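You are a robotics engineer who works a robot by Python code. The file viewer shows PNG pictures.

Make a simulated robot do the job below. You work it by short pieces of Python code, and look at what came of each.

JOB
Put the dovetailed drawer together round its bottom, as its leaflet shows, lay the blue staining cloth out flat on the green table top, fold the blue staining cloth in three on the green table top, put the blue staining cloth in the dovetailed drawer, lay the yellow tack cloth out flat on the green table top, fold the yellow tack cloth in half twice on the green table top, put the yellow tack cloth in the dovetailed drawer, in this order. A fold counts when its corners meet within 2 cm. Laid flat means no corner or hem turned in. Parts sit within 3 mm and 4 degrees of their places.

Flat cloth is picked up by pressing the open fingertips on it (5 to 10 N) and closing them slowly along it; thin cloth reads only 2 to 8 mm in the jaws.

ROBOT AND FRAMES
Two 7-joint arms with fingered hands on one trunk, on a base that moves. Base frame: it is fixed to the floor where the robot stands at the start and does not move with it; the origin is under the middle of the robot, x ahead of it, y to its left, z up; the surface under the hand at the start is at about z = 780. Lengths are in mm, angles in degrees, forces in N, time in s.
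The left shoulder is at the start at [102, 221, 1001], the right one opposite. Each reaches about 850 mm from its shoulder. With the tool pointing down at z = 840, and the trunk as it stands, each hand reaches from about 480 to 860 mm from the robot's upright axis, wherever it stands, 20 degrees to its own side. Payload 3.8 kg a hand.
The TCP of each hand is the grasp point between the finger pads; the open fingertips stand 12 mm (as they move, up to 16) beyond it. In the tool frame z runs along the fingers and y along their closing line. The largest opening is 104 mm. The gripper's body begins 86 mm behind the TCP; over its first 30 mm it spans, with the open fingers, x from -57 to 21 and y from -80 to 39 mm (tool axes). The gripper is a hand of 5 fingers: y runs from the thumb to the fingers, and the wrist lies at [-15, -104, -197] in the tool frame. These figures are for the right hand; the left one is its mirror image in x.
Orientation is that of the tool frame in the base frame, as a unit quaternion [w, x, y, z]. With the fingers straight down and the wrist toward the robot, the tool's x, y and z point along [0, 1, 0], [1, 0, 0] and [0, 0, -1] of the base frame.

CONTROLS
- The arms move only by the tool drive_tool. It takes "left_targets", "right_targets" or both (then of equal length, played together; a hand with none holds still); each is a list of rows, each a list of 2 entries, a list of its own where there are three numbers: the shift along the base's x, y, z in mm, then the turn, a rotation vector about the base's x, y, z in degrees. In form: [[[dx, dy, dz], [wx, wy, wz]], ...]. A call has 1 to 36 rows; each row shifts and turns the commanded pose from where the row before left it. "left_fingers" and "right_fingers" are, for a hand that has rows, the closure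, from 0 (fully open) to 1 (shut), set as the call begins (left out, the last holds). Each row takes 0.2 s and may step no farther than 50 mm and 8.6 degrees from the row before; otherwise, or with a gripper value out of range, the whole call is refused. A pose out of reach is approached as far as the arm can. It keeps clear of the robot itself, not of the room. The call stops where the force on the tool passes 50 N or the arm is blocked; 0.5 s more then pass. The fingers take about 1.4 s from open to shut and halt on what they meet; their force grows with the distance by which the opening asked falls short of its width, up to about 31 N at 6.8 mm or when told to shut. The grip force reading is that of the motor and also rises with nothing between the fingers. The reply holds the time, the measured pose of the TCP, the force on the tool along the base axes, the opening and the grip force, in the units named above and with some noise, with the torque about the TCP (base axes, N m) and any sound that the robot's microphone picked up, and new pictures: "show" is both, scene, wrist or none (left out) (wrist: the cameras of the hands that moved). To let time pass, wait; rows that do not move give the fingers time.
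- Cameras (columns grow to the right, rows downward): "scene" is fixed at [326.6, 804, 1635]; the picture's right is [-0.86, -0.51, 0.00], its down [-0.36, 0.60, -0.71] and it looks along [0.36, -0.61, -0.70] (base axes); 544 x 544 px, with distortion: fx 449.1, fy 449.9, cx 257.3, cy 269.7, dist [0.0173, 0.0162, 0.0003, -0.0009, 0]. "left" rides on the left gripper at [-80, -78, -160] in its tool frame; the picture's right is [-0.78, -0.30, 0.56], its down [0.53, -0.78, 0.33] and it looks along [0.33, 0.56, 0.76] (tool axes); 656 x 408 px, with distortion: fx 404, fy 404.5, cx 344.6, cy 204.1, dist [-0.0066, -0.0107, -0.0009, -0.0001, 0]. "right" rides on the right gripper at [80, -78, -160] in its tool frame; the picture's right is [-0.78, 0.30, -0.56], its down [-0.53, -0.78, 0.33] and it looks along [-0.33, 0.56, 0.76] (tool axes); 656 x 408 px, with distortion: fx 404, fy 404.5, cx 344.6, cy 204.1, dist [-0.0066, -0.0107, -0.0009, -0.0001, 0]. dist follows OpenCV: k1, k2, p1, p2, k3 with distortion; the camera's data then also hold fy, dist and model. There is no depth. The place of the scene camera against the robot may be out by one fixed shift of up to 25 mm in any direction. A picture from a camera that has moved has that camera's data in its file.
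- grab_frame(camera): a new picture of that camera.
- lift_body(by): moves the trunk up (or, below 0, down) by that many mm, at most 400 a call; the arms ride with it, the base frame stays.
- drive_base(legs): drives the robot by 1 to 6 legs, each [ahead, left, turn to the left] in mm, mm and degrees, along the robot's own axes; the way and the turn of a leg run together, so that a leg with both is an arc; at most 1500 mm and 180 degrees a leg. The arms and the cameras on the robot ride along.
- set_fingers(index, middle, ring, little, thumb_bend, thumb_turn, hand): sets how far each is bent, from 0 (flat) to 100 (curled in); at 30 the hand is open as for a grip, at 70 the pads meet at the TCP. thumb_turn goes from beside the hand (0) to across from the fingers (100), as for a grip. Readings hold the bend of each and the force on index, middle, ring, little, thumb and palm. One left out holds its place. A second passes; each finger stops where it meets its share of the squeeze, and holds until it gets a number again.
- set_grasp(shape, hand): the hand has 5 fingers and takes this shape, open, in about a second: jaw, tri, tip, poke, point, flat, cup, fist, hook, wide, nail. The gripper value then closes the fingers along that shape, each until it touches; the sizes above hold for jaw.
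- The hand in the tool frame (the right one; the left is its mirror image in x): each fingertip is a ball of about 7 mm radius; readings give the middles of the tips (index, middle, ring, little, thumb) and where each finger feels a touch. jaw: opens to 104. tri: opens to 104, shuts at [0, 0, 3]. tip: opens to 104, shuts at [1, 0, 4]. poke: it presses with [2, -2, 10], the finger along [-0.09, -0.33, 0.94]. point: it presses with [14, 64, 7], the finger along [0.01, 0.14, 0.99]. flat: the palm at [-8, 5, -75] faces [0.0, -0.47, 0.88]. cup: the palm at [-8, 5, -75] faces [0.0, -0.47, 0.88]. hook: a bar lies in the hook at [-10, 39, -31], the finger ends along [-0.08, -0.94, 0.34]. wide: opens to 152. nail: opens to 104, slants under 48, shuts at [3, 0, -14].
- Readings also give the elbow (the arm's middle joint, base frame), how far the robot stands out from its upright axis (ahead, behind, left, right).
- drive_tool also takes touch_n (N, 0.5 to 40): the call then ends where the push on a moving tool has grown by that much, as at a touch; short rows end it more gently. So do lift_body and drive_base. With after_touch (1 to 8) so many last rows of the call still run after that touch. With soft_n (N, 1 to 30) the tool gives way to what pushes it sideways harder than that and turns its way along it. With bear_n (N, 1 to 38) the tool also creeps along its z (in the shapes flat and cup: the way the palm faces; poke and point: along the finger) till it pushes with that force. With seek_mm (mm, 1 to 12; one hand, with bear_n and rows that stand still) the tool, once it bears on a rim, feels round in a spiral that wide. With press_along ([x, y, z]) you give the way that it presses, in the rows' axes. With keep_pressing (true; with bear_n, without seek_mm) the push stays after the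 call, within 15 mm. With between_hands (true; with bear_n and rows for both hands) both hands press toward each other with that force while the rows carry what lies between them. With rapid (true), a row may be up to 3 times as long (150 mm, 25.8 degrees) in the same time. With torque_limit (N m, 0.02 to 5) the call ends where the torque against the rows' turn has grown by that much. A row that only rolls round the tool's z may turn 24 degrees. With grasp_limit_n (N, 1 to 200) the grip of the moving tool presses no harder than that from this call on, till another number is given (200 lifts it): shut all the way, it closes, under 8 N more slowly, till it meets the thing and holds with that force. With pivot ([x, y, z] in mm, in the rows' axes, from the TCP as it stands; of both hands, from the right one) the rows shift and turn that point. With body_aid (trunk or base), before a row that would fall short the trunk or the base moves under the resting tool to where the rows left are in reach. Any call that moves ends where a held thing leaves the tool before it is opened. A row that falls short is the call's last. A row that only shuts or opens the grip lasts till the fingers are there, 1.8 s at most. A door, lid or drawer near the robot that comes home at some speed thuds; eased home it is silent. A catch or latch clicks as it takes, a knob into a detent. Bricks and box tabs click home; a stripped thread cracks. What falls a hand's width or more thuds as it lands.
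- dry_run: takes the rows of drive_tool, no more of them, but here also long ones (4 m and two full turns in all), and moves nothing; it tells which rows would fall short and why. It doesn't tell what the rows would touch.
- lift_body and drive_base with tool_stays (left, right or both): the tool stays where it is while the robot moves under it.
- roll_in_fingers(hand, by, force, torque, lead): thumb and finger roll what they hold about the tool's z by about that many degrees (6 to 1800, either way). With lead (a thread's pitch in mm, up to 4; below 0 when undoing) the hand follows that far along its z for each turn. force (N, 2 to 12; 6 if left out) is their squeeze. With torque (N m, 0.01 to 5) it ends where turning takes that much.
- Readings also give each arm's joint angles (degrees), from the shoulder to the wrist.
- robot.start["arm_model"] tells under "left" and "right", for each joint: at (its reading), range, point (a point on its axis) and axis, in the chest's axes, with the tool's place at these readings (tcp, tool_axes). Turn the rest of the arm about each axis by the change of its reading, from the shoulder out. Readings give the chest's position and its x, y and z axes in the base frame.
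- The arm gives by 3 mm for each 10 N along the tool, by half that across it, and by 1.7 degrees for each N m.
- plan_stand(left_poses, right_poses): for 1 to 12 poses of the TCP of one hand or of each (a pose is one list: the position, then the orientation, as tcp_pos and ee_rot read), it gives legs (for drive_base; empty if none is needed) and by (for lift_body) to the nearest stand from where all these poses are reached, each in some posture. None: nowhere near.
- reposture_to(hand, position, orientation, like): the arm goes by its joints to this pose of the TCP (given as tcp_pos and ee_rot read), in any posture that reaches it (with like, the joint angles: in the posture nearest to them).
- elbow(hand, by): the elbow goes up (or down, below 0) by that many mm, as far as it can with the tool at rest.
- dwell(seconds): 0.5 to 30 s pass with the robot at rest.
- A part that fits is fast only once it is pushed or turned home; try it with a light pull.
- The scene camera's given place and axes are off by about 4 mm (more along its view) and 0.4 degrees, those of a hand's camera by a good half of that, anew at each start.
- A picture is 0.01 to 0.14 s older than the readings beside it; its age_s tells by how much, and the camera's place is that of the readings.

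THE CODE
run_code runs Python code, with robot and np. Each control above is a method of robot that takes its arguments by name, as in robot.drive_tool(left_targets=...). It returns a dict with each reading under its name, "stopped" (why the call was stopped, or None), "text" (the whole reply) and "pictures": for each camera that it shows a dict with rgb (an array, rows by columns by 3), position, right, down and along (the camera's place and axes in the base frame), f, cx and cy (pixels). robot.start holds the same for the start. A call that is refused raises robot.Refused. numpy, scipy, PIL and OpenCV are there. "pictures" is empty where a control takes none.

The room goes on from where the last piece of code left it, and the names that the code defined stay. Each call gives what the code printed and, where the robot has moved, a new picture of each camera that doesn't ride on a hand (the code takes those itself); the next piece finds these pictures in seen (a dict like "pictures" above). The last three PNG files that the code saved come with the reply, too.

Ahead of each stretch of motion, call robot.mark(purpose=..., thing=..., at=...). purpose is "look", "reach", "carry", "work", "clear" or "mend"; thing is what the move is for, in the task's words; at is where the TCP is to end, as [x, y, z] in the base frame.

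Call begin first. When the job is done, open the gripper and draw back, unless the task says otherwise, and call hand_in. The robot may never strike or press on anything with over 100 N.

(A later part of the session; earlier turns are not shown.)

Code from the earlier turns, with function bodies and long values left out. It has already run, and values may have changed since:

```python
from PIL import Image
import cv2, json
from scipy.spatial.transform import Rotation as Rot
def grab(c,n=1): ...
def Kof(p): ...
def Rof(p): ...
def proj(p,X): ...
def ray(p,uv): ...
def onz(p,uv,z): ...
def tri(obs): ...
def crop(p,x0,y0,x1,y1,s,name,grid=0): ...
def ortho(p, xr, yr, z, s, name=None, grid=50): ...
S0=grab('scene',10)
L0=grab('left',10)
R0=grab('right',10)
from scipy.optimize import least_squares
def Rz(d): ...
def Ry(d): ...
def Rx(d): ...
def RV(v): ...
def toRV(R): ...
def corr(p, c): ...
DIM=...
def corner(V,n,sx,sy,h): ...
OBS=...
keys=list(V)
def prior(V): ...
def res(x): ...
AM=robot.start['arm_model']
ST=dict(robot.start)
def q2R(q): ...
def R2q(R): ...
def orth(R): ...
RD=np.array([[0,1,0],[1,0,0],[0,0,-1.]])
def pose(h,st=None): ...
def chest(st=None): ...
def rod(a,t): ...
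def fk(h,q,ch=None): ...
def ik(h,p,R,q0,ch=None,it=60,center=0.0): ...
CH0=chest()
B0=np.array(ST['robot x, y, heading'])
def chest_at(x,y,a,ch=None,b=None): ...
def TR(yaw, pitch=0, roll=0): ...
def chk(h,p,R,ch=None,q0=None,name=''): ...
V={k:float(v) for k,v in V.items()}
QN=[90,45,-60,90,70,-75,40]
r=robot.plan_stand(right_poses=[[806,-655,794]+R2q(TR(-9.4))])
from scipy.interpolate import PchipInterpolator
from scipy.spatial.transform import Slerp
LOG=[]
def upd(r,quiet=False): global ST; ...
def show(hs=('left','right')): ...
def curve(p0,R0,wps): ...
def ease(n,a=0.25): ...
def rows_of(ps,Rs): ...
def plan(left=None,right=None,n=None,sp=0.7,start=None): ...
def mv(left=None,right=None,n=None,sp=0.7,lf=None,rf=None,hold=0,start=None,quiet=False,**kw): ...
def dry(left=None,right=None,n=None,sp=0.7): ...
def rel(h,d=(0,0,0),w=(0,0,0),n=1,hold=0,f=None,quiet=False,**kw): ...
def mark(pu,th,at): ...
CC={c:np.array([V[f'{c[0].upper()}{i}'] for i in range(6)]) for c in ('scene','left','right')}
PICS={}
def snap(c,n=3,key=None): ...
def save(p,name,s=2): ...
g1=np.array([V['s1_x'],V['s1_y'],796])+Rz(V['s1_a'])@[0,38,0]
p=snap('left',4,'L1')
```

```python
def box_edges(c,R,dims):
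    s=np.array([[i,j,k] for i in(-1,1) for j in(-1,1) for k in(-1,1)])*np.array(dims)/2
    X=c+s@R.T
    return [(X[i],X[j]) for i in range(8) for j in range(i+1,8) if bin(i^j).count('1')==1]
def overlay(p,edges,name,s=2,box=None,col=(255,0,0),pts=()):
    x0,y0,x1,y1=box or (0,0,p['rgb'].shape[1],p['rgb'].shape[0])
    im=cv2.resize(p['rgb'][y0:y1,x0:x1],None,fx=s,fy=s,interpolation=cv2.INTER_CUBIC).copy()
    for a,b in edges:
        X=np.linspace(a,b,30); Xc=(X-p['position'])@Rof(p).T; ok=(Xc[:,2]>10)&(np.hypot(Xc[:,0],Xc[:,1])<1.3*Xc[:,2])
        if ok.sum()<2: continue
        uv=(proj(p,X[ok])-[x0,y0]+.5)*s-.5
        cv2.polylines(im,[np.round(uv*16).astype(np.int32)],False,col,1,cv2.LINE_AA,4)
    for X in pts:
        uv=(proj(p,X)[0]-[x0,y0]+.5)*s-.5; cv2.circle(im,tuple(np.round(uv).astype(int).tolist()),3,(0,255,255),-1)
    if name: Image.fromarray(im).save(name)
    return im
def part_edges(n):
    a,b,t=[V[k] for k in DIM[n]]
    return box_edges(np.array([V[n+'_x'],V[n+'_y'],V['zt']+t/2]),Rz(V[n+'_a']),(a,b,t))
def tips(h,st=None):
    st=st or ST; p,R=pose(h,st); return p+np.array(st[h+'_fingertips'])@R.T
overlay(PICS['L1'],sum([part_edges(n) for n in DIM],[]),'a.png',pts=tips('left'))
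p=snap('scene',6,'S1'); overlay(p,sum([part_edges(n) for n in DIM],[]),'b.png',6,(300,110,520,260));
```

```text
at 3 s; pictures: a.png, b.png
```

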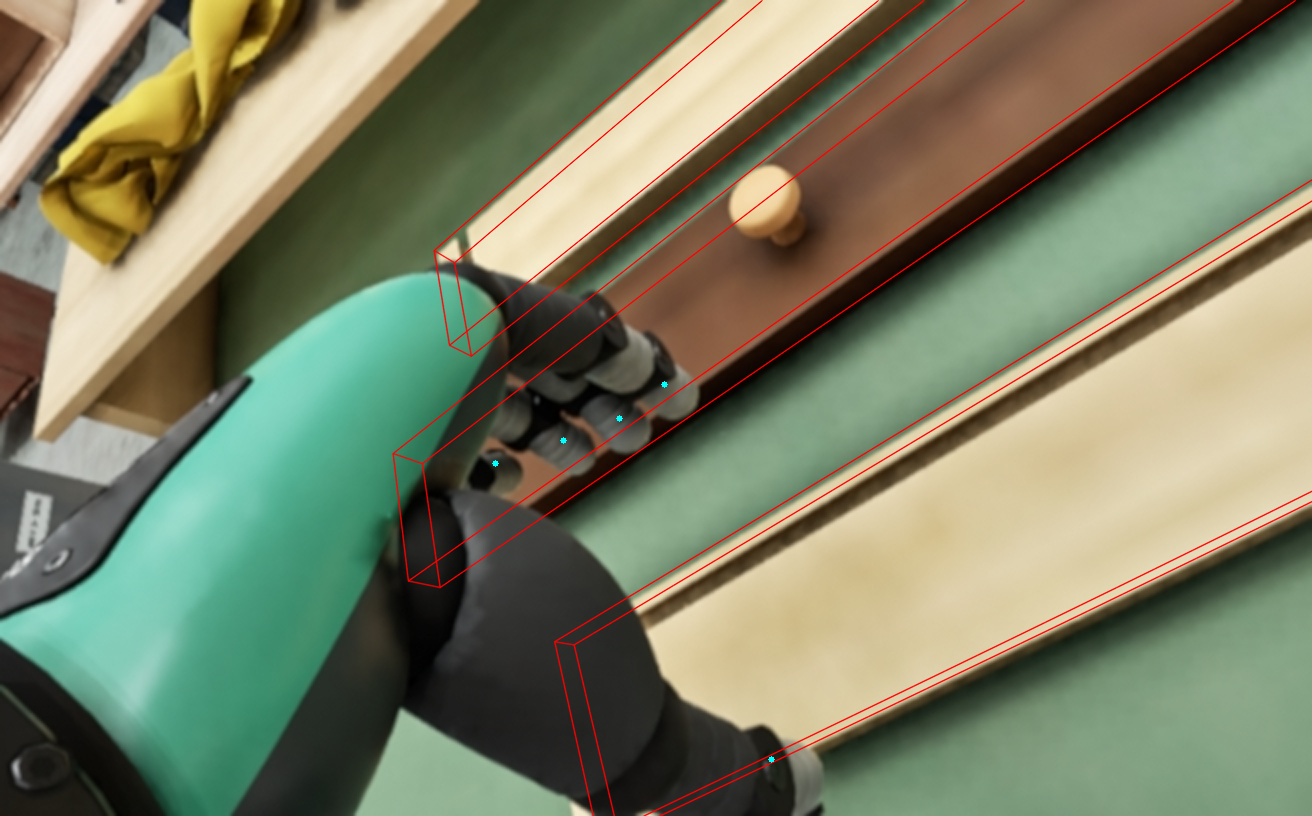

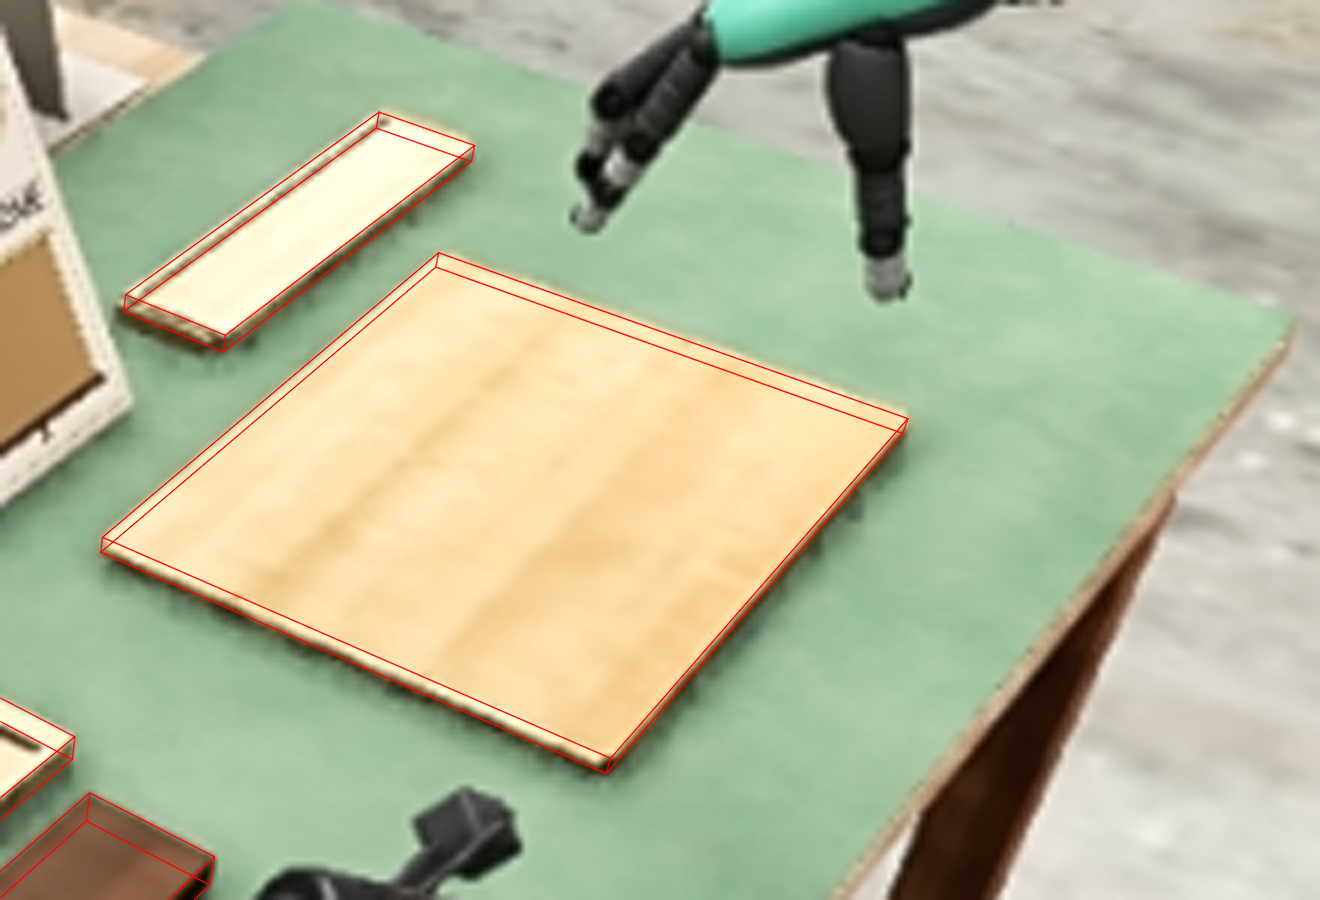

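```python
from scipy.ndimage import map_coordinates, gaussian_filter1d
HANDPOLY=np.array([[0,300],[120,180],[170,140],[225,125],[310,140],[360,185],[345,235],[300,250],[345,330],[420,365],[430,408],[0,408]])
def handmask(cam):
    m=np.zeros((408,656),np.uint8); P_=HANDPOLY.copy()
    if cam=='right': P_[:,0]=689-P_[:,0]; P_[0,0]=P_[-1,0]=700
    cv2.fillPoly(m,[P_],1); return m
HM={'left':handmask('left'),'right':handmask('right')}
def is_wood(c): return (c[0]>c[1])&(c[0]-c[2]>25)&(c[0]>70)
def is_green(c): return (c[1]>c[0]+3)&(c[1]>c[2]+3)&(c[1]-c[0]<55)
def out_ok(ci,co): return is_green(co) or (co.sum()<0.72*ci.sum() and co[0]>co[2]+8)
def detect(p,A,B,C,w=5,step=5,d=3.0,test=None,mask=True,trim=0.03,gmin=6):
    # edge A-B, C a point on the inner side
    X=A+np.linspace(trim,1-trim,400)[:,None]*(B-A); Xc=(X-p['position'])@Rof(p).T
    X=X[(Xc[:,2]>20)&(np.hypot(Xc[:,0],Xc[:,1])<1.2*Xc[:,2])]
    if len(X)<3: return np.zeros((0,2))
    uv=proj(p,X); Hh,Ww=p['rgb'].shape[:2]; out=[]; last=None
    img=p.setdefault('fimg',p['rgb'].astype(np.float32)); e=(B-A)/np.linalg.norm(B-A); inw=(C-A)-e*((C-A)@e); inw/=np.linalg.norm(inw)
    uin=proj(p,X+inw)-uv
    for i in range(1,len(uv)-1):
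        if last is not None and np.linalg.norm(uv[i]-last)<step: continue
        u=uv[i]
        if not(4<u[0]<Ww-5 and 4<u[1]<Hh-5): continue
        last=u
        if mask and p['cam']!='scene' and HM[p['cam']][int(u[1]),int(u[0])]: continue
        t=uv[i+1]-uv[i-1]; t/=np.linalg.norm(t); n=np.array([-t[1],t[0]])
        if n@uin[i]>0: n=-n
        s=np.arange(-w-d,w+d+.01,.25); Pp=u+s[:,None,None]*n+np.array([-1.5,-.5,.5,1.5])[None,:,None]*t
        prof=cv2.remap(img,Pp[...,0].astype(np.float32),Pp[...,1].astype(np.float32),cv2.INTER_CUBIC,borderMode=cv2.BORDER_REPLICATE).mean(1)
        g=np.linalg.norm(gaussian_filter1d(prof,2,axis=0,order=1),axis=1)*4; k0=int(d*4); best=None
        for k in range(k0,len(s)-k0):
            if g[k]>=g[k-1] and g[k]>g[k+1] and g[k]>gmin:
                ci,co=prof[k-k0],prof[k+k0]
                if (test(ci,co) if test else (is_wood(ci) and out_ok(ci,co))) and (best is None or g[k]>g[best]): best=k
        if best is None: continue
        k=best; dd=(g[k-1]-g[k+1])/(2*(g[k-1]-2*g[k]+g[k+1])); out.append(u+(s[k]+dd*.25)*n)
    return np.array(out).reshape(-1,2)
def normpts(p,pts):
    u=cv2.undistortPoints(np.array(pts,float).reshape(-1,1,2),Kof(p),np.array(p['dist'],float)).reshape(-1,2); return np.c_[u,np.ones(len(u))]
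def lres(p,A,B,un):
    R=Rof(p); n=np.cross(R@(A-p['position']),R@(B-p['position'])); return un@n/np.hypot(n[0],n[1])*p['f']
def camW(key,W):
    p=PICS[key]; c=p['cam'][0].upper(); return corr(p['raw'],[W[f'{c}{i}']+W.get(f'{key}_{i}',0) for i in range(6)])
def recorr():
    for c in CC: CC[c]=np.array([V[f'{c[0].upper()}{i}'] for i in range(6)])
    for k,p in PICS.items():
        q=camW(k,V)
        for a in ('position','right','down','along'): p[a]=q[a]
def top_edges(n):
    E={}
    for nm,(a,b) in dict(near=((-1,-1),(-1,1)),far=((1,-1),(1,1)),left=((-1,1),(1,1)),right=((-1,-1),(1,-1))).items():
        E[n+'_'+nm]=(lambda W,a=a,b=b:(corner(W,n,*a,1),corner(W,n,*b,1),corner(W,n,0,0,1)))
    return E
EDG={}
for n in DIM:
    for k,f in top_edges(n).items():
        if n in('s1','s2','bot') and k.split('_')[1] in('left','right'): continue
        EDG[k]=f
def gather(keys_,edges,W,**kw):
    O=[]
    for k in keys_:
        for e in edges:
            A,B,C=EDG[e](W); pts=detect(PICS[k],A,B,C,**kw)
            if len(pts)>=3: O.append((k,e,pts,normpts(PICS[k],pts)))
    return O
def solve(O,free,W0,extra=None,sig=0.5,verbose=True,nmax=12):
    def f(x):
        W=dict(W0); W.update(zip(free,x)); cams={k:camW(k,W) for k in {o[0] for o in O}}; r=[]
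        for k,e,pts,un in O:
            A,B,_=EDG[e](W); d=lres(cams[k],A,B,un)/sig; d=np.sign(d)*np.sqrt(2*np.log1p(d*d/2)) ; r.append(d*min(1,np.sqrt(nmax/len(d))))
        if extra: r.append(np.array(extra(W,cams),float))
        return np.concatenate(r)
    s=least_squares(f,[W0.get(k,0) for k in free],x_scale='jac'); W=dict(W0); W.update({k:float(v) for k,v in zip(free,s.x)})
    sd=np.sqrt(np.diag(np.linalg.pinv(s.jac.T@s.jac)))
    if verbose:
        print(' '.join(f'{k}={W[k]:.2f}±{d:.2f}' for k,d in zip(free,sd)))
        print(' | '.join(f'{k}:{e} n{len(pts)} {np.median(r):+.1f}/{np.median(abs(r-np.median(r))):.1f}' for k,e,pts,un in O for r in [lres(camW(k,W),*EDG[e](W)[:2],un)]))
    return W
def extra0(W,cams):
    r=[(W['zt']-780)/2]
    for c in 'SLR':
        s=(14,.4) if c=='S' else (2.,.25); r+=[W[f'{c}{i}']/s[i//3] for i in range(6)]
    cam={c:camW(c+'0',W) for c in 'SLR'}
    for n,sx,sy,h,c,u,v in OBS: r+=list((proj(cam[c],corner(W,n,sx,sy,h))[0]-[u,v])/0.7)
    return r
O=gather(['L0','R0','L1'],list(EDG),V,w=7)+gather(['S0','S1'],list(EDG),V,w=2,d=2)
W=solve(O,keys,V,extra0,sig=1.5,verbose=False); W=solve(O,keys,W,extra0)
```

```text
zt=781.12±1.35 Lf=433.64±1.06 Hf=69.88±0.24 tf=17.65±0.61 Lb=421.51±1.11 Hb=68.79±0.27 tb=13.21±0.63 Ls=289.69±1.07 Hs=70.15±0.25 ts=12.12±0.94 Wb=369.26±5.00 Db=289.16±1.10 tbo=9.15±1.50 front_x=684.43±1.76 front_y=130.05±1.80 front_a=-9.17±0.16 back_x=781.32±1.89 back_y=74.39±1.85 back_a=-10.34±0.17 s1_x=559.17±1.66 s1_y=156.49±1.72 s1_a=-9.37±0.16 s2_x=801.60±2.98 s2_y=-646.73±2.22 s2_a=-9.57±0.33 bot_x=601.92±2.27 bot_y=-450.40±3.03 bot_a=-7.74±0.19 S0=-10.05±3.74 S1=10.11±3.28 S2=4.52±3.51 S3=0.16±0.15 S4=-0.22±0.17 S5=-0.13±0.14 L0=0.06±1.47 L1=0.74±1.58 L2=1.02±1.38 L3=-0.41±0.08 L4=0.14±0.13 L5=0.02±0.14 R0=-1.25±1.61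 R1=-1.11±1.58 R2=-0.66±1.46 R3=0.04±0.18 R4=-0.28±0.16 R5=-0.05±0.14
L0:front_near n46 -0.2/0.0 | L0:front_far n46 -0.0/0.1 | L0:front_right n10 +0.0/0.1 | L0:back_near n53 -0.1/0.1 | L0:back_far n45 +0.1/0.1 | L0:s1_near n46 -0.1/0.1 | L0:s1_far n43 +0.2/0.1 | R0:front_near n22 -0.0/0.0 | R0:front_far n29 -0.0/0.0 | R0:front_right n12 -0.0/0.0 | R0:back_near n29 +0.0/0.0 | R0:back_far n22 +0.1/0.0 | R0:back_right n9 -0.0/0.0 | R0:bot_near n13 +0.0/0.0 | R0:bot_far n3 -0.1/0.0 | L1:front_near n54 +0.0/0.1 | L1:front_far n38 +0.1/0.1 | L1:back_near n38 +0.1/0.1 | L1:back_far n31 -0.2/0.0 | L1:s1_near n46 -0.1/0.1 | L1:s1_far n69 -0.0/0.0 | S0:front_near n27 -0.0/0.0 | S0:front_far n27 -0.0/0.0 | S0:front_left n6 -0.0/0.0 | S0:front_right n5 -0.0/0.0 | S0:back_near n25 -0.1/0.0 | S0:back_far n25 +0.1/0.0 | S0:back_left n5 -0.0/0.0 | S0:back_right n4 +0.1/0.1 | S0:s1_near n19 -0.0/0.0 | S0:s1_far n19 +0.0/0.0 | S0:s2_near n9 +0.3/0.1 | S0:s2_far n10 -0.5/0.1 | S0:bot_far n14 +0.0/0.0 | S1:front_near n17 -0.0/0.0 | S1:front_far n27 -0.0/0.0 | S1:front_left n6 -0.0/0.0 | S1:front_right n5 -0.0/0.0 | S1:back_near n25 -0.1/0.0 | S1:back_far n25 +0.1/0.0 | S1:back_left n5 -0.0/0.0 | S1:back_right n4 +0.2/0.1 | S1:s1_near n17 -0.0/0.0 | S1:s1_far n14 +0.0/0.0 | S1:s2_near n9 +0.4/0.1 | S1:s2_far n10 -0.5/0.1 | S1:bot_near n14 -0.1/0.0 | S1:bot_far n14 +0.0/0.0
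at 3 s; pictures: none, as the robot has not moved
```

```python
V=W; recorr()
g1=np.array([V['s1_x'],V['s1_y'],799])+Rz(V['s1_a'])@[0,38,0]
mv(left=[(g1+[0,0,25],TR(V['s1_a'])),(g1,None)],sp=0.4)
r=rel('left',(0,0,-12),n=8,touch_n=2.5); print(r['text'].split('\n')[0:3], tips('left').round(1))
```

```text
t 4.3 stopped: None base [-2.7, 0.3, 0.1] []
  l [565.2 193.1 803.3] z [-0.005  0.003 -1.   ] y [ 0.986 -0.165 -0.006] F [2.5, -0.8, 8.9] M [0.04, 0.48, 0.03] w 85.4 g 0.0 ff [0.0, 0.0, 0.0, 0.1, 8.5, 0.0] q [93, 64, -72, 120, 59, -71, 48]
t 5.4 stopped: stopped in row 3 (left hand): the force on the tool changed by as much as was asked; the commanded pose now lies on the row's line, as far along as the tool got base [-2.7, 0.3, 0.1] []
  l [566.9 192.8 803.9] z [-0.01  -0.001 -1.   ] y [ 0.987 -0.163 -0.01 ] F [-0.1, 0.3, 2.5] M [0.02, 0.11, 0.01] w 87.0 g 0.1 ff [0.0, 0.0, 0.0, 0.0, 2.4, 0.0] q [93, 64, -72, 120, 60, -71, 48]
['time_s: 5.4', 'left_tcp_pos: [566.9, 192.8, 803.9]', 'left_ee_rot: [-0.003, 0.763, 0.647, -0.004]'] [[615.1 178.6 799.1]
 [616.9 195.  799.5]
 [621.6 211.8 803.8]
 [620.6 226.7 817. ]
 [516.  201.2 801.9]]
at 5 s; pictures: scene
```

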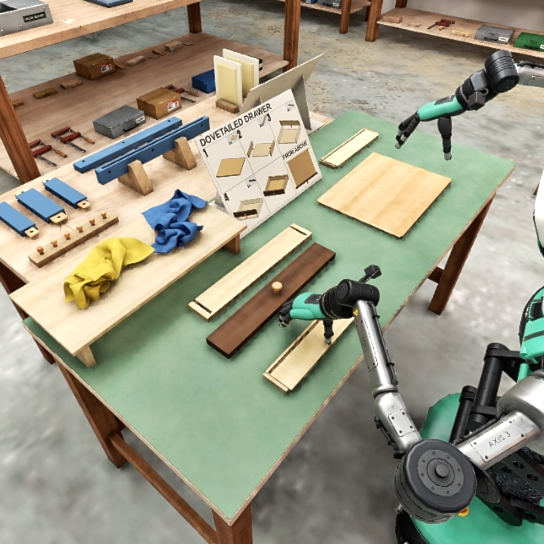

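```python
print(ST['text'])
p=snap('left',4,'L2'); overlay(p,part_edges('s1'),'a.png',pts=tips('left'))
p=snap('scene',4,'S2'); overlay(p,part_edges('s1'),'b.png',7,(240,250,400,410),pts=tips('left'));
```

```text
time_s: 5.4
left_tcp_pos: [566.9, 192.8, 803.9]
left_ee_rot: [-0.003, 0.763, 0.647, -0.004]
left_force: [-0.1, 0.3, 2.5]
left_ft_torque: [0.02, 0.11, 0.01]
left_width: 87.0
left_finger_force: 0.1
left_shape: jaw
left_bend: [37.0, 37.0, 37.0, 40.0, 36.0, 98.0]
left_finger forces: [0.0, 0.0, 0.0, 0.0, 2.4, 0.0]
left_fingertips: [[-6.1, 49.9, 4.3], [10.4, 49.0, 3.9], [27.7, 50.9, -0.5], [42.2, 47.3, -13.7], [0.0, -51.6, 2.5]]
left_touch: [-, -, -, -, [-2.3, -54.7, 10.7]]
left_joint angles: [93.1, 64.1, -71.6, 119.6, 59.7, -71.0, 47.6]
left_elbow: [250.0, 471.2, 965.5]
right_tcp_pos: [495.1, -241.6, 1068.5]
right_ee_rot: [0.0, 0.708, 0.707, 0.0]
right_force: [-0.7, -0.1, -0.6]
right_ft_torque: [0.0, -0.02, -0.02]
right_width: 103.5
right_finger_force: 0.1
right_shape: jaw
right_bend: [30.0, 30.0, 30.0, 30.0, 30.0, 97.0]
right_finger forces: [0.0, 0.0, 0.0, 0.0, 0.1, 0.0]
right_fingertips: [[5.5, 57.9, 2.4], [-11.1, 59.3, 3.7], [-28.0, 59.0, -0.2], [-44.0, 57.3, -18.2], [-0.4, -58.8, 2.2]]
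right_joint angles: [14.3, 124.3, 39.9, 112.7, 110.8, -74.3, 42.6]
right_elbow: [140.8, -453.0, 1180.0]
left joints allow a turn about the tool's z of: [200.0, -150.0]
trunk travel left (down, up): [-98.0, 358.0]
robot x, y, heading: [-2.7, 0.3, 0.1]
stands out: [642.0, 316.0, 543.0, 531.0]
chest position: [65.1, 0.8, 1012.2]
chest axes: [[0.9448, 0.0001, -0.3275], [-0.0001, 1.0, 0.0001], [0.3275, 0.0, 0.9448]]
stopped in row 3 (left hand): the force on the tool changed by as much as was asked; the commanded pose now lies on the row's line, as far along as the tool got
at 5 s; pictures: a.png, b.png
```

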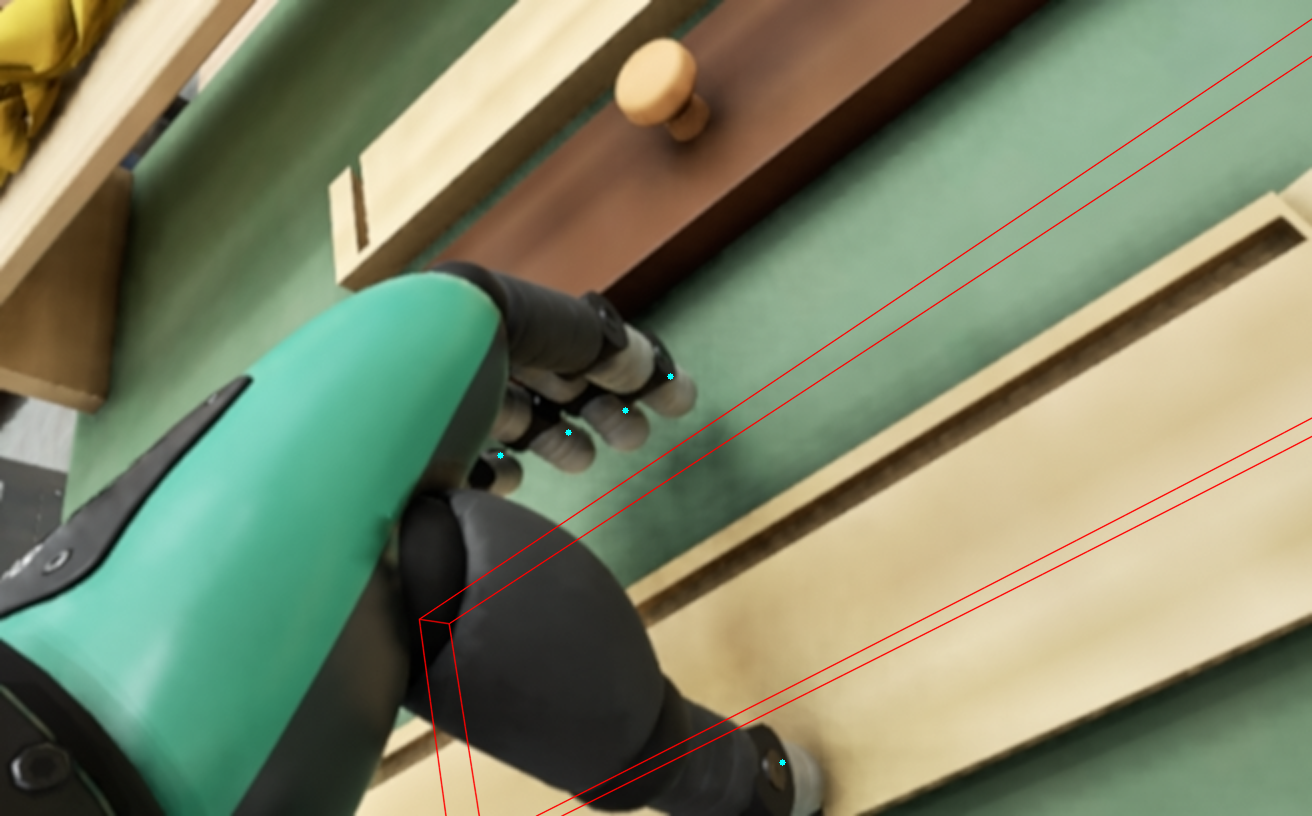

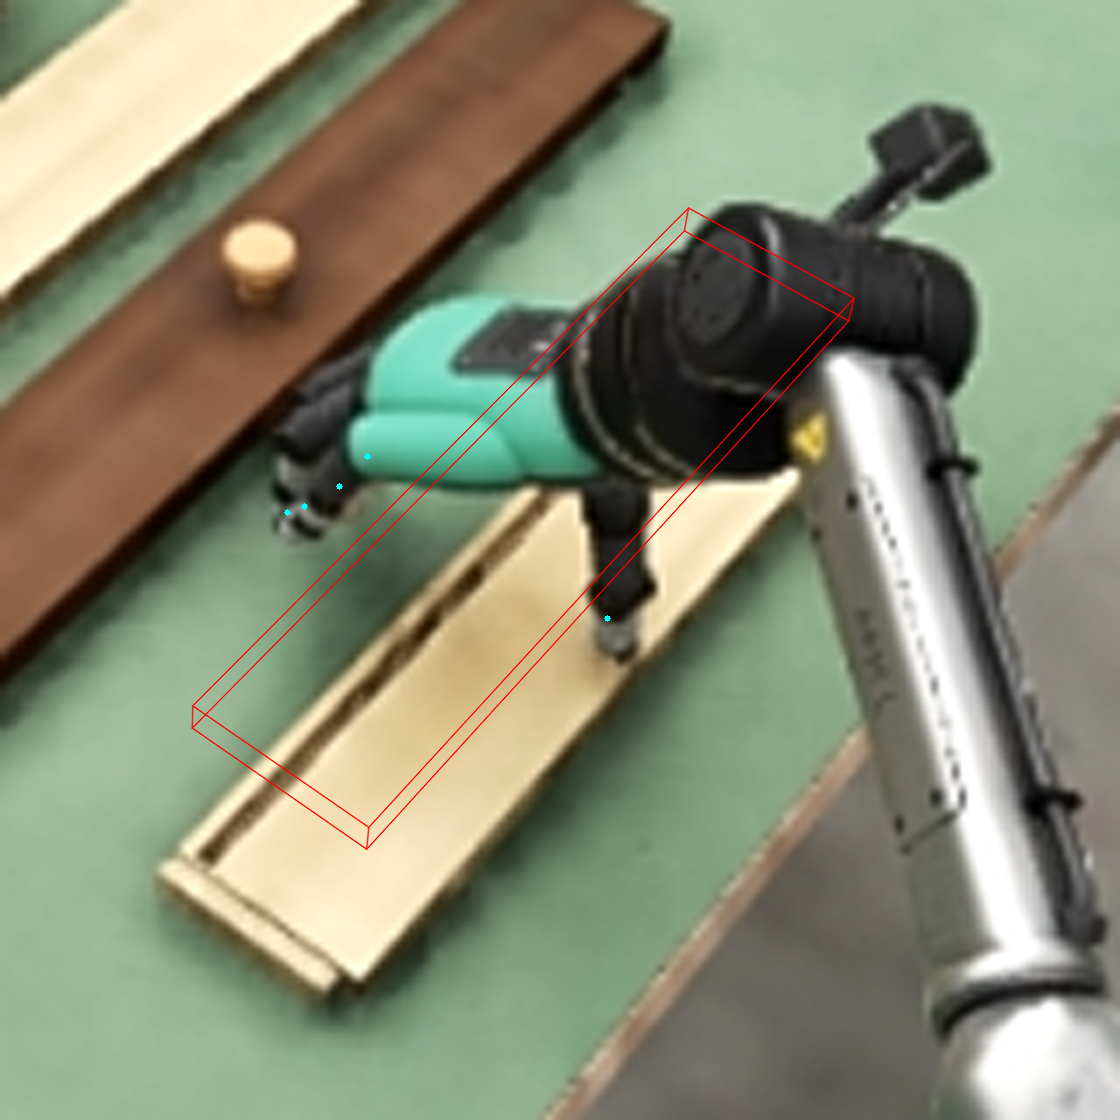

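```python
a=onz(PICS['S2'],[(240+360/7-.5,250+978/7-.5),(240+178/7-.5,250+855/7-.5)],793); b=onz(PICS['L2'],[(1275/2-.25,191/2-.25),(650/2,578/2)],793); print(a,b)
yaw=np.degrees(np.arctan2(-(a[1]-b[0])[0],(a[1]-b[0])[1])); c=(a[0]+b[0])/2; print(c,yaw)
V0=dict(V)
W=dict(V); W.update(s1_x=c[0],s1_y=c[1],s1_a=yaw)
O2=gather(['L2'],['s1_near','s1_far'],W,w=8)+gather(['S2'],['s1_near','s1_far'],W,w=2,d=2)
def ex(W,cams): return np.r_[proj(cams['L2'],corner(W,'s1',1,-1,1))[0]-(637.3,95.3),proj(cams['S2'],corner(W,'s1',-1,1,1))[0]-(290.9,389.2)]
W=solve(O2,['s1_x','s1_y','s1_a'],W,ex,sig=1.5); V=W
overlay(PICS['L2'],sum([part_edges(n) for n in DIM],[]),'a.png',pts=tips('left'))
overlay(PICS['S2'],sum([part_edges(n) for n in DIM],[]),'b.png',3,(150,100,544,420));
```

```text
[[526.32380443 352.56080132 793.        ]
 [593.93719237 343.62138761 793.        ]] [[548.9495169   54.85590941 793.        ]
 [574.17318531 214.30780308 793.        ]]
[537.63666067 203.70835536 793.        ] -8.85510406893738
s1_x=538.00±0.23 s1_y=203.37±0.34 s1_a=-9.25±0.15
L2:s1_near n40 +0.3/0.1 | L2:s1_far n60 +0.0/0.0 | S2:s1_near n18 -0.4/0.1 | S2:s1_far n14 -0.4/0.0
at 5 s; pictures: a.png, b.png
```

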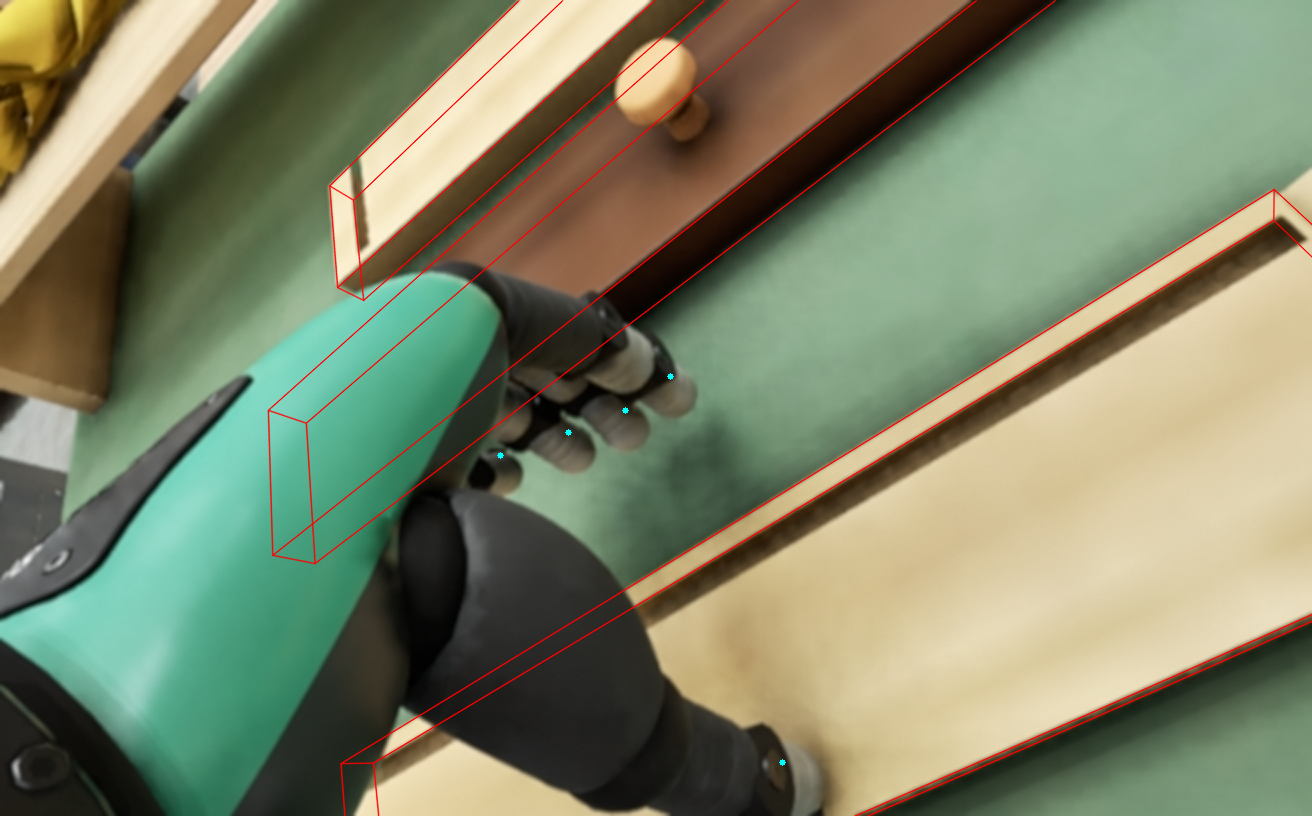

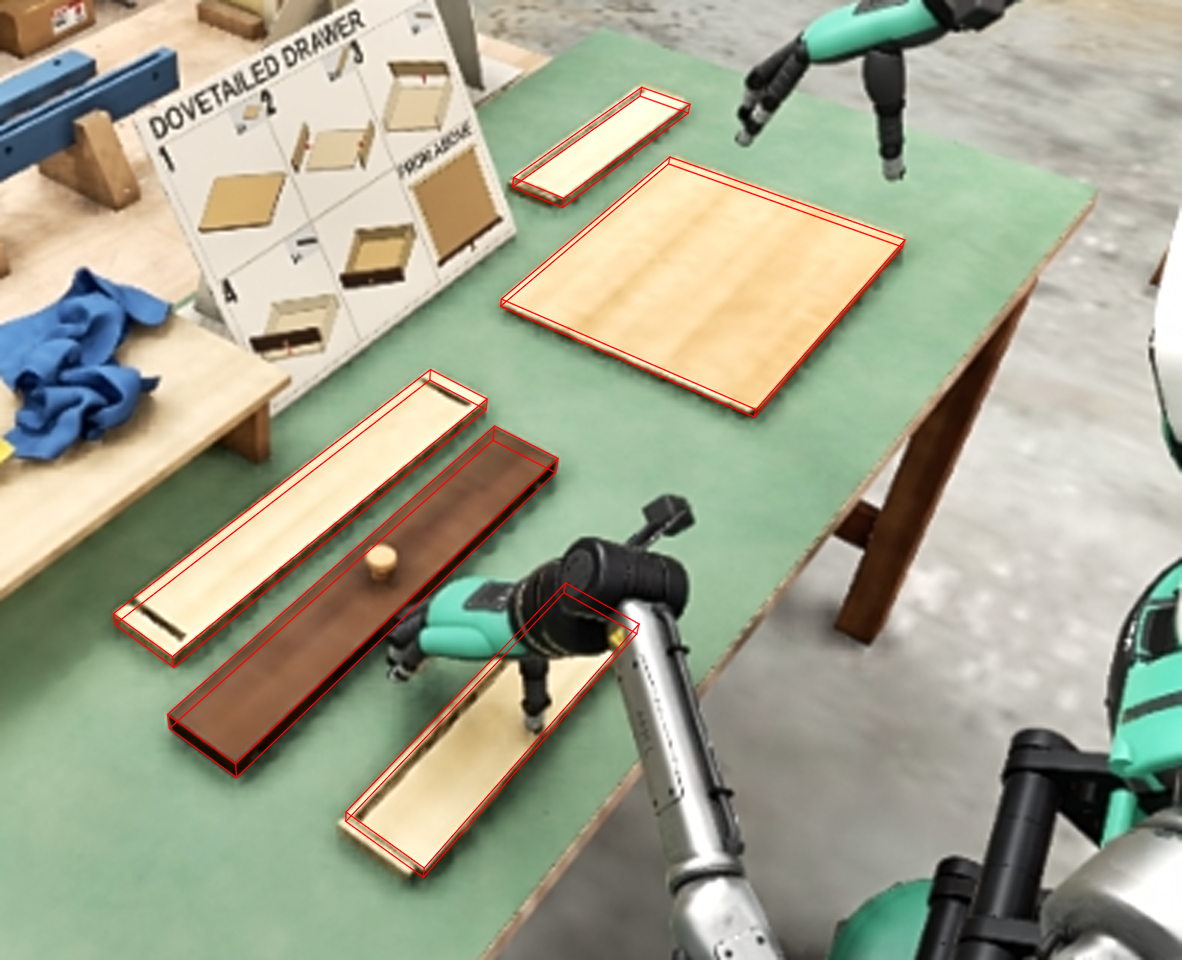

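```python
g1=np.array([V['s1_x'],V['s1_y'],808])+Rz(V['s1_a'])@[0,38,0]
p0,_=pose('left')
mark('mend','drawer side',g1-[0,0,15])
mv(left=[(p0+[0,0,14],None),((p0+g1)/2+[0,0,16],TR(V['s1_a'])),(g1+[0,0,8],None),(g1,None)],sp=0.4)
p=snap('left',3,'L3'); W=solve(gather(['L3'],['s1_near','s1_far'],V,w=8),['s1_x','s1_a'],V,sig=1.5)
if abs(W['s1_x']-V['s1_x'])<2.5:
    r=rel('left',(0,0,-20),n=8,touch_n=2.5); print(ST.get('left_touch'), tips('left').round(1))
overlay(PICS['L3'],part_edges('s1'),'a.png');
```

```text
t 6.8 stopped: None base [-2.7, 0.3, 0.1] []
  l [543.3 241.3 804.9] z [ 0.009  0.002 -1.   ] y [ 0.986 -0.165  0.008] F [0.2, -0.2, 0.0] M [0.01, 0.01, -0.02] w 87.9 g 0.0 ff [0.0, 0.1, 0.0, 0.0, 0.0, 0.0] q [91, 76, -69, 125, 63, -66, 43]
s1_x=538.89±0.20 s1_a=-9.32±0.20
L3:s1_near n52 +0.3/0.2 | L3:s1_far n64 -0.4/0.0
t 9.1 stopped: stopped in row 8 (left hand): the force on the tool changed by as much as was asked; the commanded pose now lies on the row's line, as far along as the tool got base [-2.7, 0.3, 0.1] []
  l [541.8 240.8 792.7] z [ 0.004  0.001 -1.   ] y [ 0.986 -0.165  0.004] F [-0.9, 0.7, 5.6] M [0.06, 0.25, 0.03] w 76.1 g 11.2 ff [2.5, 0.6, 0.0, 0.0, 7.8, 0.0] q [89, 76, -70, 125, 61, -65, 44]
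[[-6.4, 37.2, 4.7], [10.8, 38.0, 4.1], None, None, [-2.5, -41.0, 9.3]] [[582.1 227.6 788. ]
 [585.4 244.5 788.9]
 [589.8 260.3 792.2]
 [594.3 275.2 806.3]
 [503.  247.5 788.6]]
at 9 s; pictures: scene, a.png
```

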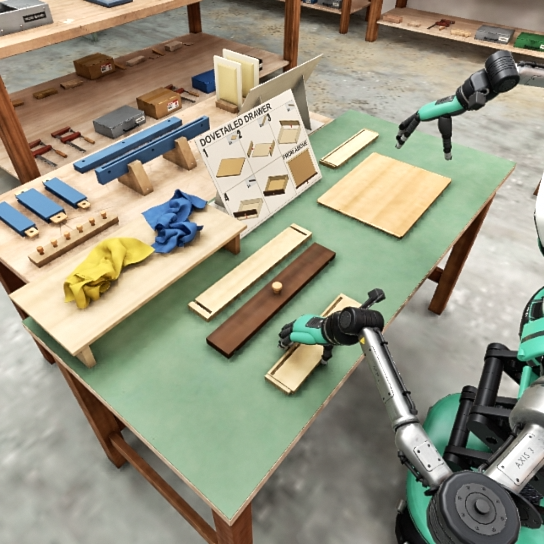

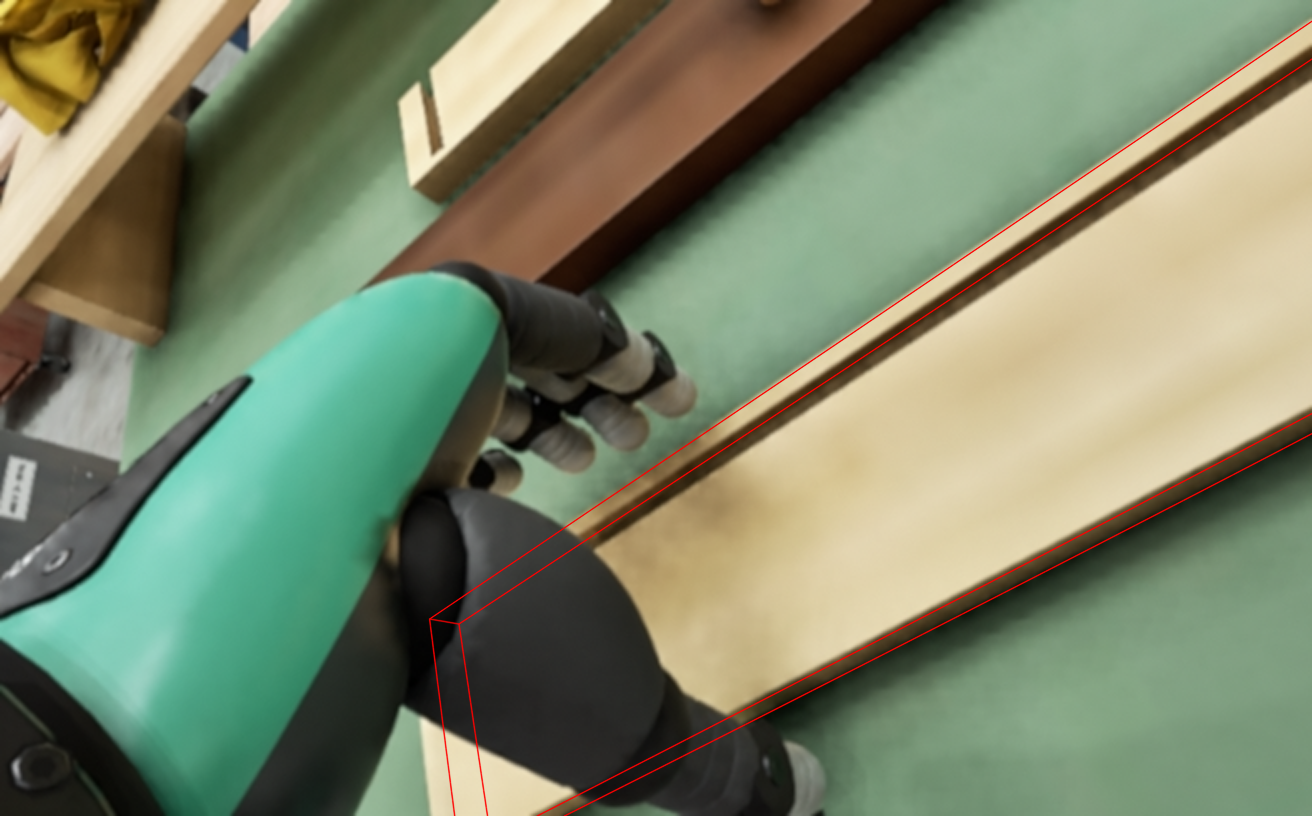

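```python
mark('reach','drawer side',pose('left')[0])
r=rel('left',(0,0,0.6),n=1,hold=3,f=1.0); print(ST.get('left_touch'),ST['left_fingertips'])
p=snap('left',3,'L4'); save(p,'a.png')
p0,R0_=pose('left')
mark('carry','drawer side',p0+[0,0,60])
mv(left=[(p0+[0,0,60],None)],sp=0.3,hold=2); print(ST.get('left_touch'),ST['left_fingertips'])
p=snap('left',3,'L5'); save(p,'b.png')
```

```text
t 10.8 stopped: None base [-2.7, 0.3, 0.1] []
  l [541.6 240.3 792.3] z [ 0.007  0.001 -1.   ] y [ 0.986 -0.168  0.007] F [0.0, 0.1, 4.0] M [0.01, 0.22, -0.06] w 59.1 g 31.5 ff [16.4, 8.4, 3.3, 0.1, 31.0, 0.0] q [89, 76, -70, 125, 61, -65, 44]
[[-6.0, 35.9, 4.0], [11.2, 36.1, 3.5], [28.2, 35.3, 0.3], None, [-1.6, -34.1, 4.7]] [[-6.4, 40.0, 4.0], [11.8, 39.9, 3.8], [28.1, 40.3, 0.1], [42.7, 37.0, -12.3], [-1.2, -37.5, 2.7]]
t 12.2 stopped: None base [-2.7, 0.3, 0.1] []
  l [542.  240.5 849.2] z [ 0.01   0.003 -1.   ] y [ 0.987 -0.163  0.01 ] F [0.3, -0.7, -1.6] M [0.06, -0.02, 0.03] w 59.1 g 31.3 ff [16.3, 8.6, 3.8, 0.1, 28.7, 0.0] q [94, 74, -65, 124, 68, -72, 41]
[[-5.9, 36.6, 4.9], [11.4, 36.1, 4.1], [27.9, 34.7, 0.1], None, [0.4, -33.9, 4.7]] [[-5.6, 39.7, 5.2], [11.0, 40.3, 3.7], [28.1, 40.3, 0.1], [42.7, 37.0, -12.3], [0.4, -38.5, 2.3]]
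at 12 s; pictures: scene, a.png, b.png
```

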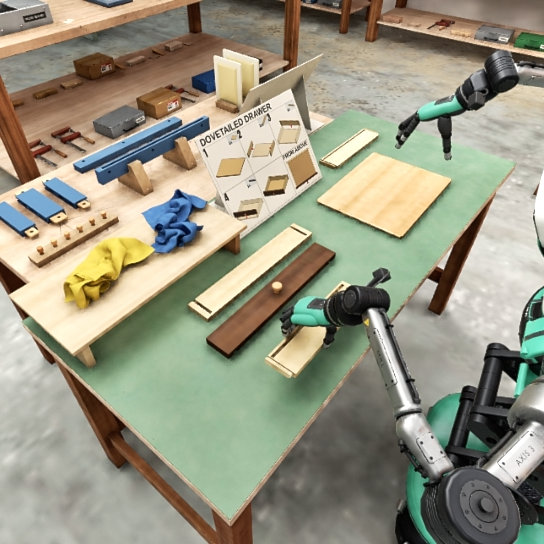

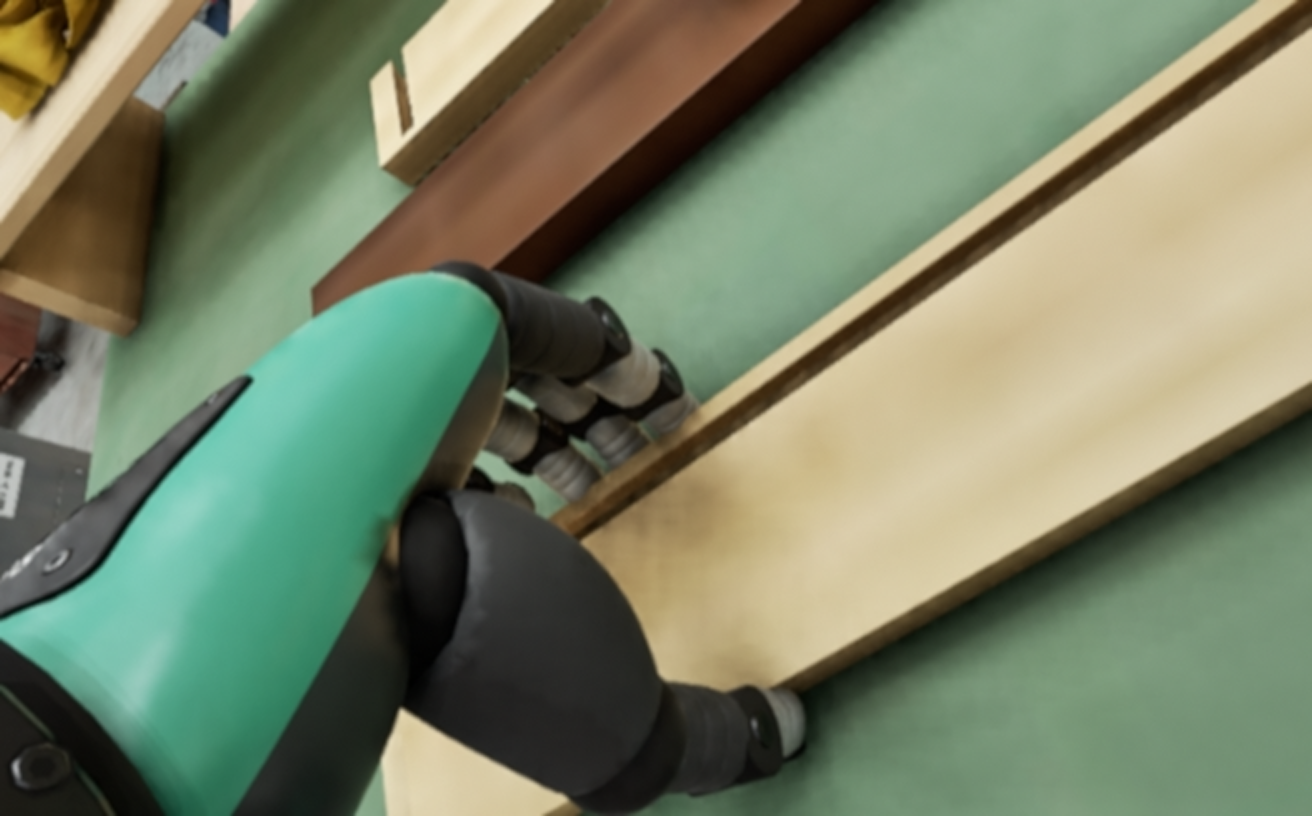

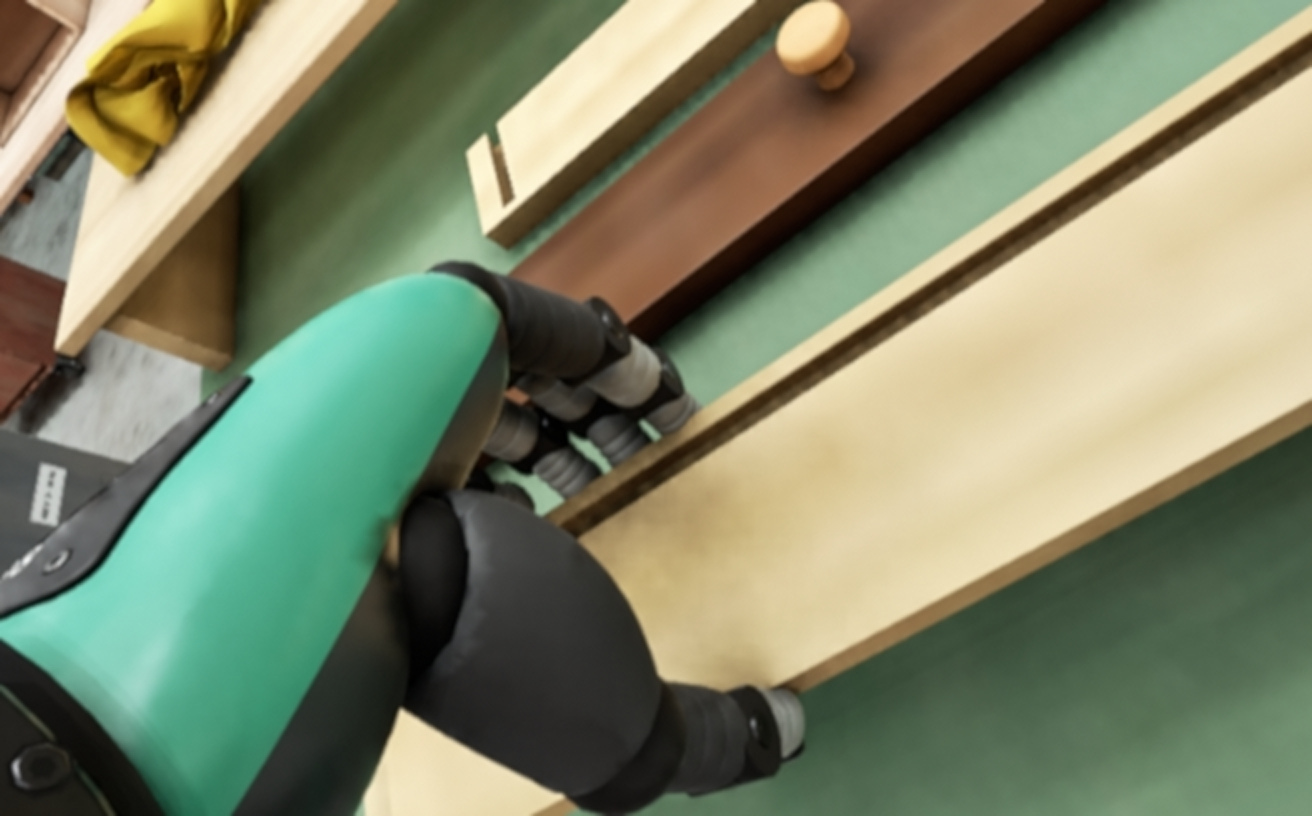

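```python
def ony(p,uv,y):
    d=ray(p,uv); t=(y-p['position'][1])/d[:,1]; return p['position']+d*t[:,None]
S2=PICS['S2']
for uv in [(483.5,353),(497,345),(460,390),(440,400),(425,420),(406,500)]:
    print(uv,[ony(S2,[uv],y)[0].round(0).tolist() for y in (-80,0,80,200)])
crop(snap('scene',3),380,300,544,544,4,'a.png',20)
# in-hand pose: board frame x=toward bottom edge, y=along, z=inner face normal
def held_pose(W,n='h'):
    return np.array([W[n+'x'],W[n+'y'],W[n+'z']]),RV([W[n+'a'],W[n+'b'],W[n+'c']])@W[n+'R']
def mk_held_edges(dims):
    a,b,t=dims
    def P(W,x,y,z): c,R=held_pose(W); return c+R@np.array([x,y,z])
    EDG['h_far']=lambda W:(P(W,a/2,-b/2,t/2),P(W,a/2,b/2,t/2),P(W,0,0,t/2))
    EDG['h_near']=lambda W:(P(W,-a/2,-b/2,t/2),P(W,-a/2,b/2,t/2),P(W,0,0,t/2))
    EDG['h_nearlo']=lambda W:(P(W,-a/2,-b/2,-t/2),P(W,-a/2,b/2,-t/2),P(W,-a/2,0,t/2))
    return P
HP=mk_held_edges((70,290,12))
pl,Rl=pose('left'); c=pl+Rl@[-38,1.2,5.5]
W=dict(V); W.update(hx=c[0],hy=c[1],hz=c[2],ha=0,hb=0,hc=0,hR=Rl@RD.T)
def held_box(W,dims): c,R=held_pose(W); return box_edges(c,R,dims)
O=gather(['L5'],['h_far','h_near'],W,w=9)
def ex(W,cams):
    c,R=held_pose(W); cl=Rl.T@(HP(W,0,38,0)-pl); Rr=toRV(R@RD@Rl.T)
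    return [cl[0]/.5,(cl[1]-1.2)/.7,(cl[2]-5.5)/1,Rr[1]/1,Rr[2]/.7]
W=solve(O,['hx','hy','hz','ha','hb','hc'],W,ex)
c,R=held_pose(W); print(Rl.T@(c-pl),toRV(R@RD@Rl.T)); HELD=(Rl.T@(c-pl),Rl.T@R)
overlay(PICS['L5'],held_box(W,(70,290,12)),'b.png');
```

```text
(483.5, 353) [[179.0, -80.0, 646.0], [193.0, 0.0, 734.0], [207.0, 80.0, 821.0], [228.0, 200.0, 953.0]]
(497, 345) [[163.0, -80.0, 693.0], [178.0, 0.0, 776.0], [193.0, 80.0, 860.0], [216.0, 200.0, 985.0]]
(460, 390) [[182.0, -80.0, 461.0], [196.0, 0.0, 565.0], [209.0, 80.0, 670.0], [230.0, 200.0, 826.0]]
(440, 400) [[215.0, -80.0, 374.0], [226.0, 0.0, 486.0], [236.0, 80.0, 599.0], [252.0, 200.0, 767.0]]
(425, 420) [[226.0, -80.0, 237.0], [235.0, 0.0, 362.0], [245.0, 80.0, 486.0], [259.0, 200.0, 673.0]]
(406, 500) [[149.0, -80.0, -369.0], [165.0, 0.0, -190.0], [182.0, 80.0, -12.0], [207.0, 200.0, 256.0]]
hx=536.46±0.35 hy=203.02±0.50 hz=840.17±0.72 ha=3.30±0.33 hb=-0.62±0.60 hc=1.45±0.17
L5:h_far n50 -0.0/0.0 | L5:h_near n52 -0.0/0.1
[-37.92622732   0.57664116   8.84571355] [ 3.29553679 -0.62267146  1.45465989]
at 12 s; pictures: a.png, b.png
```

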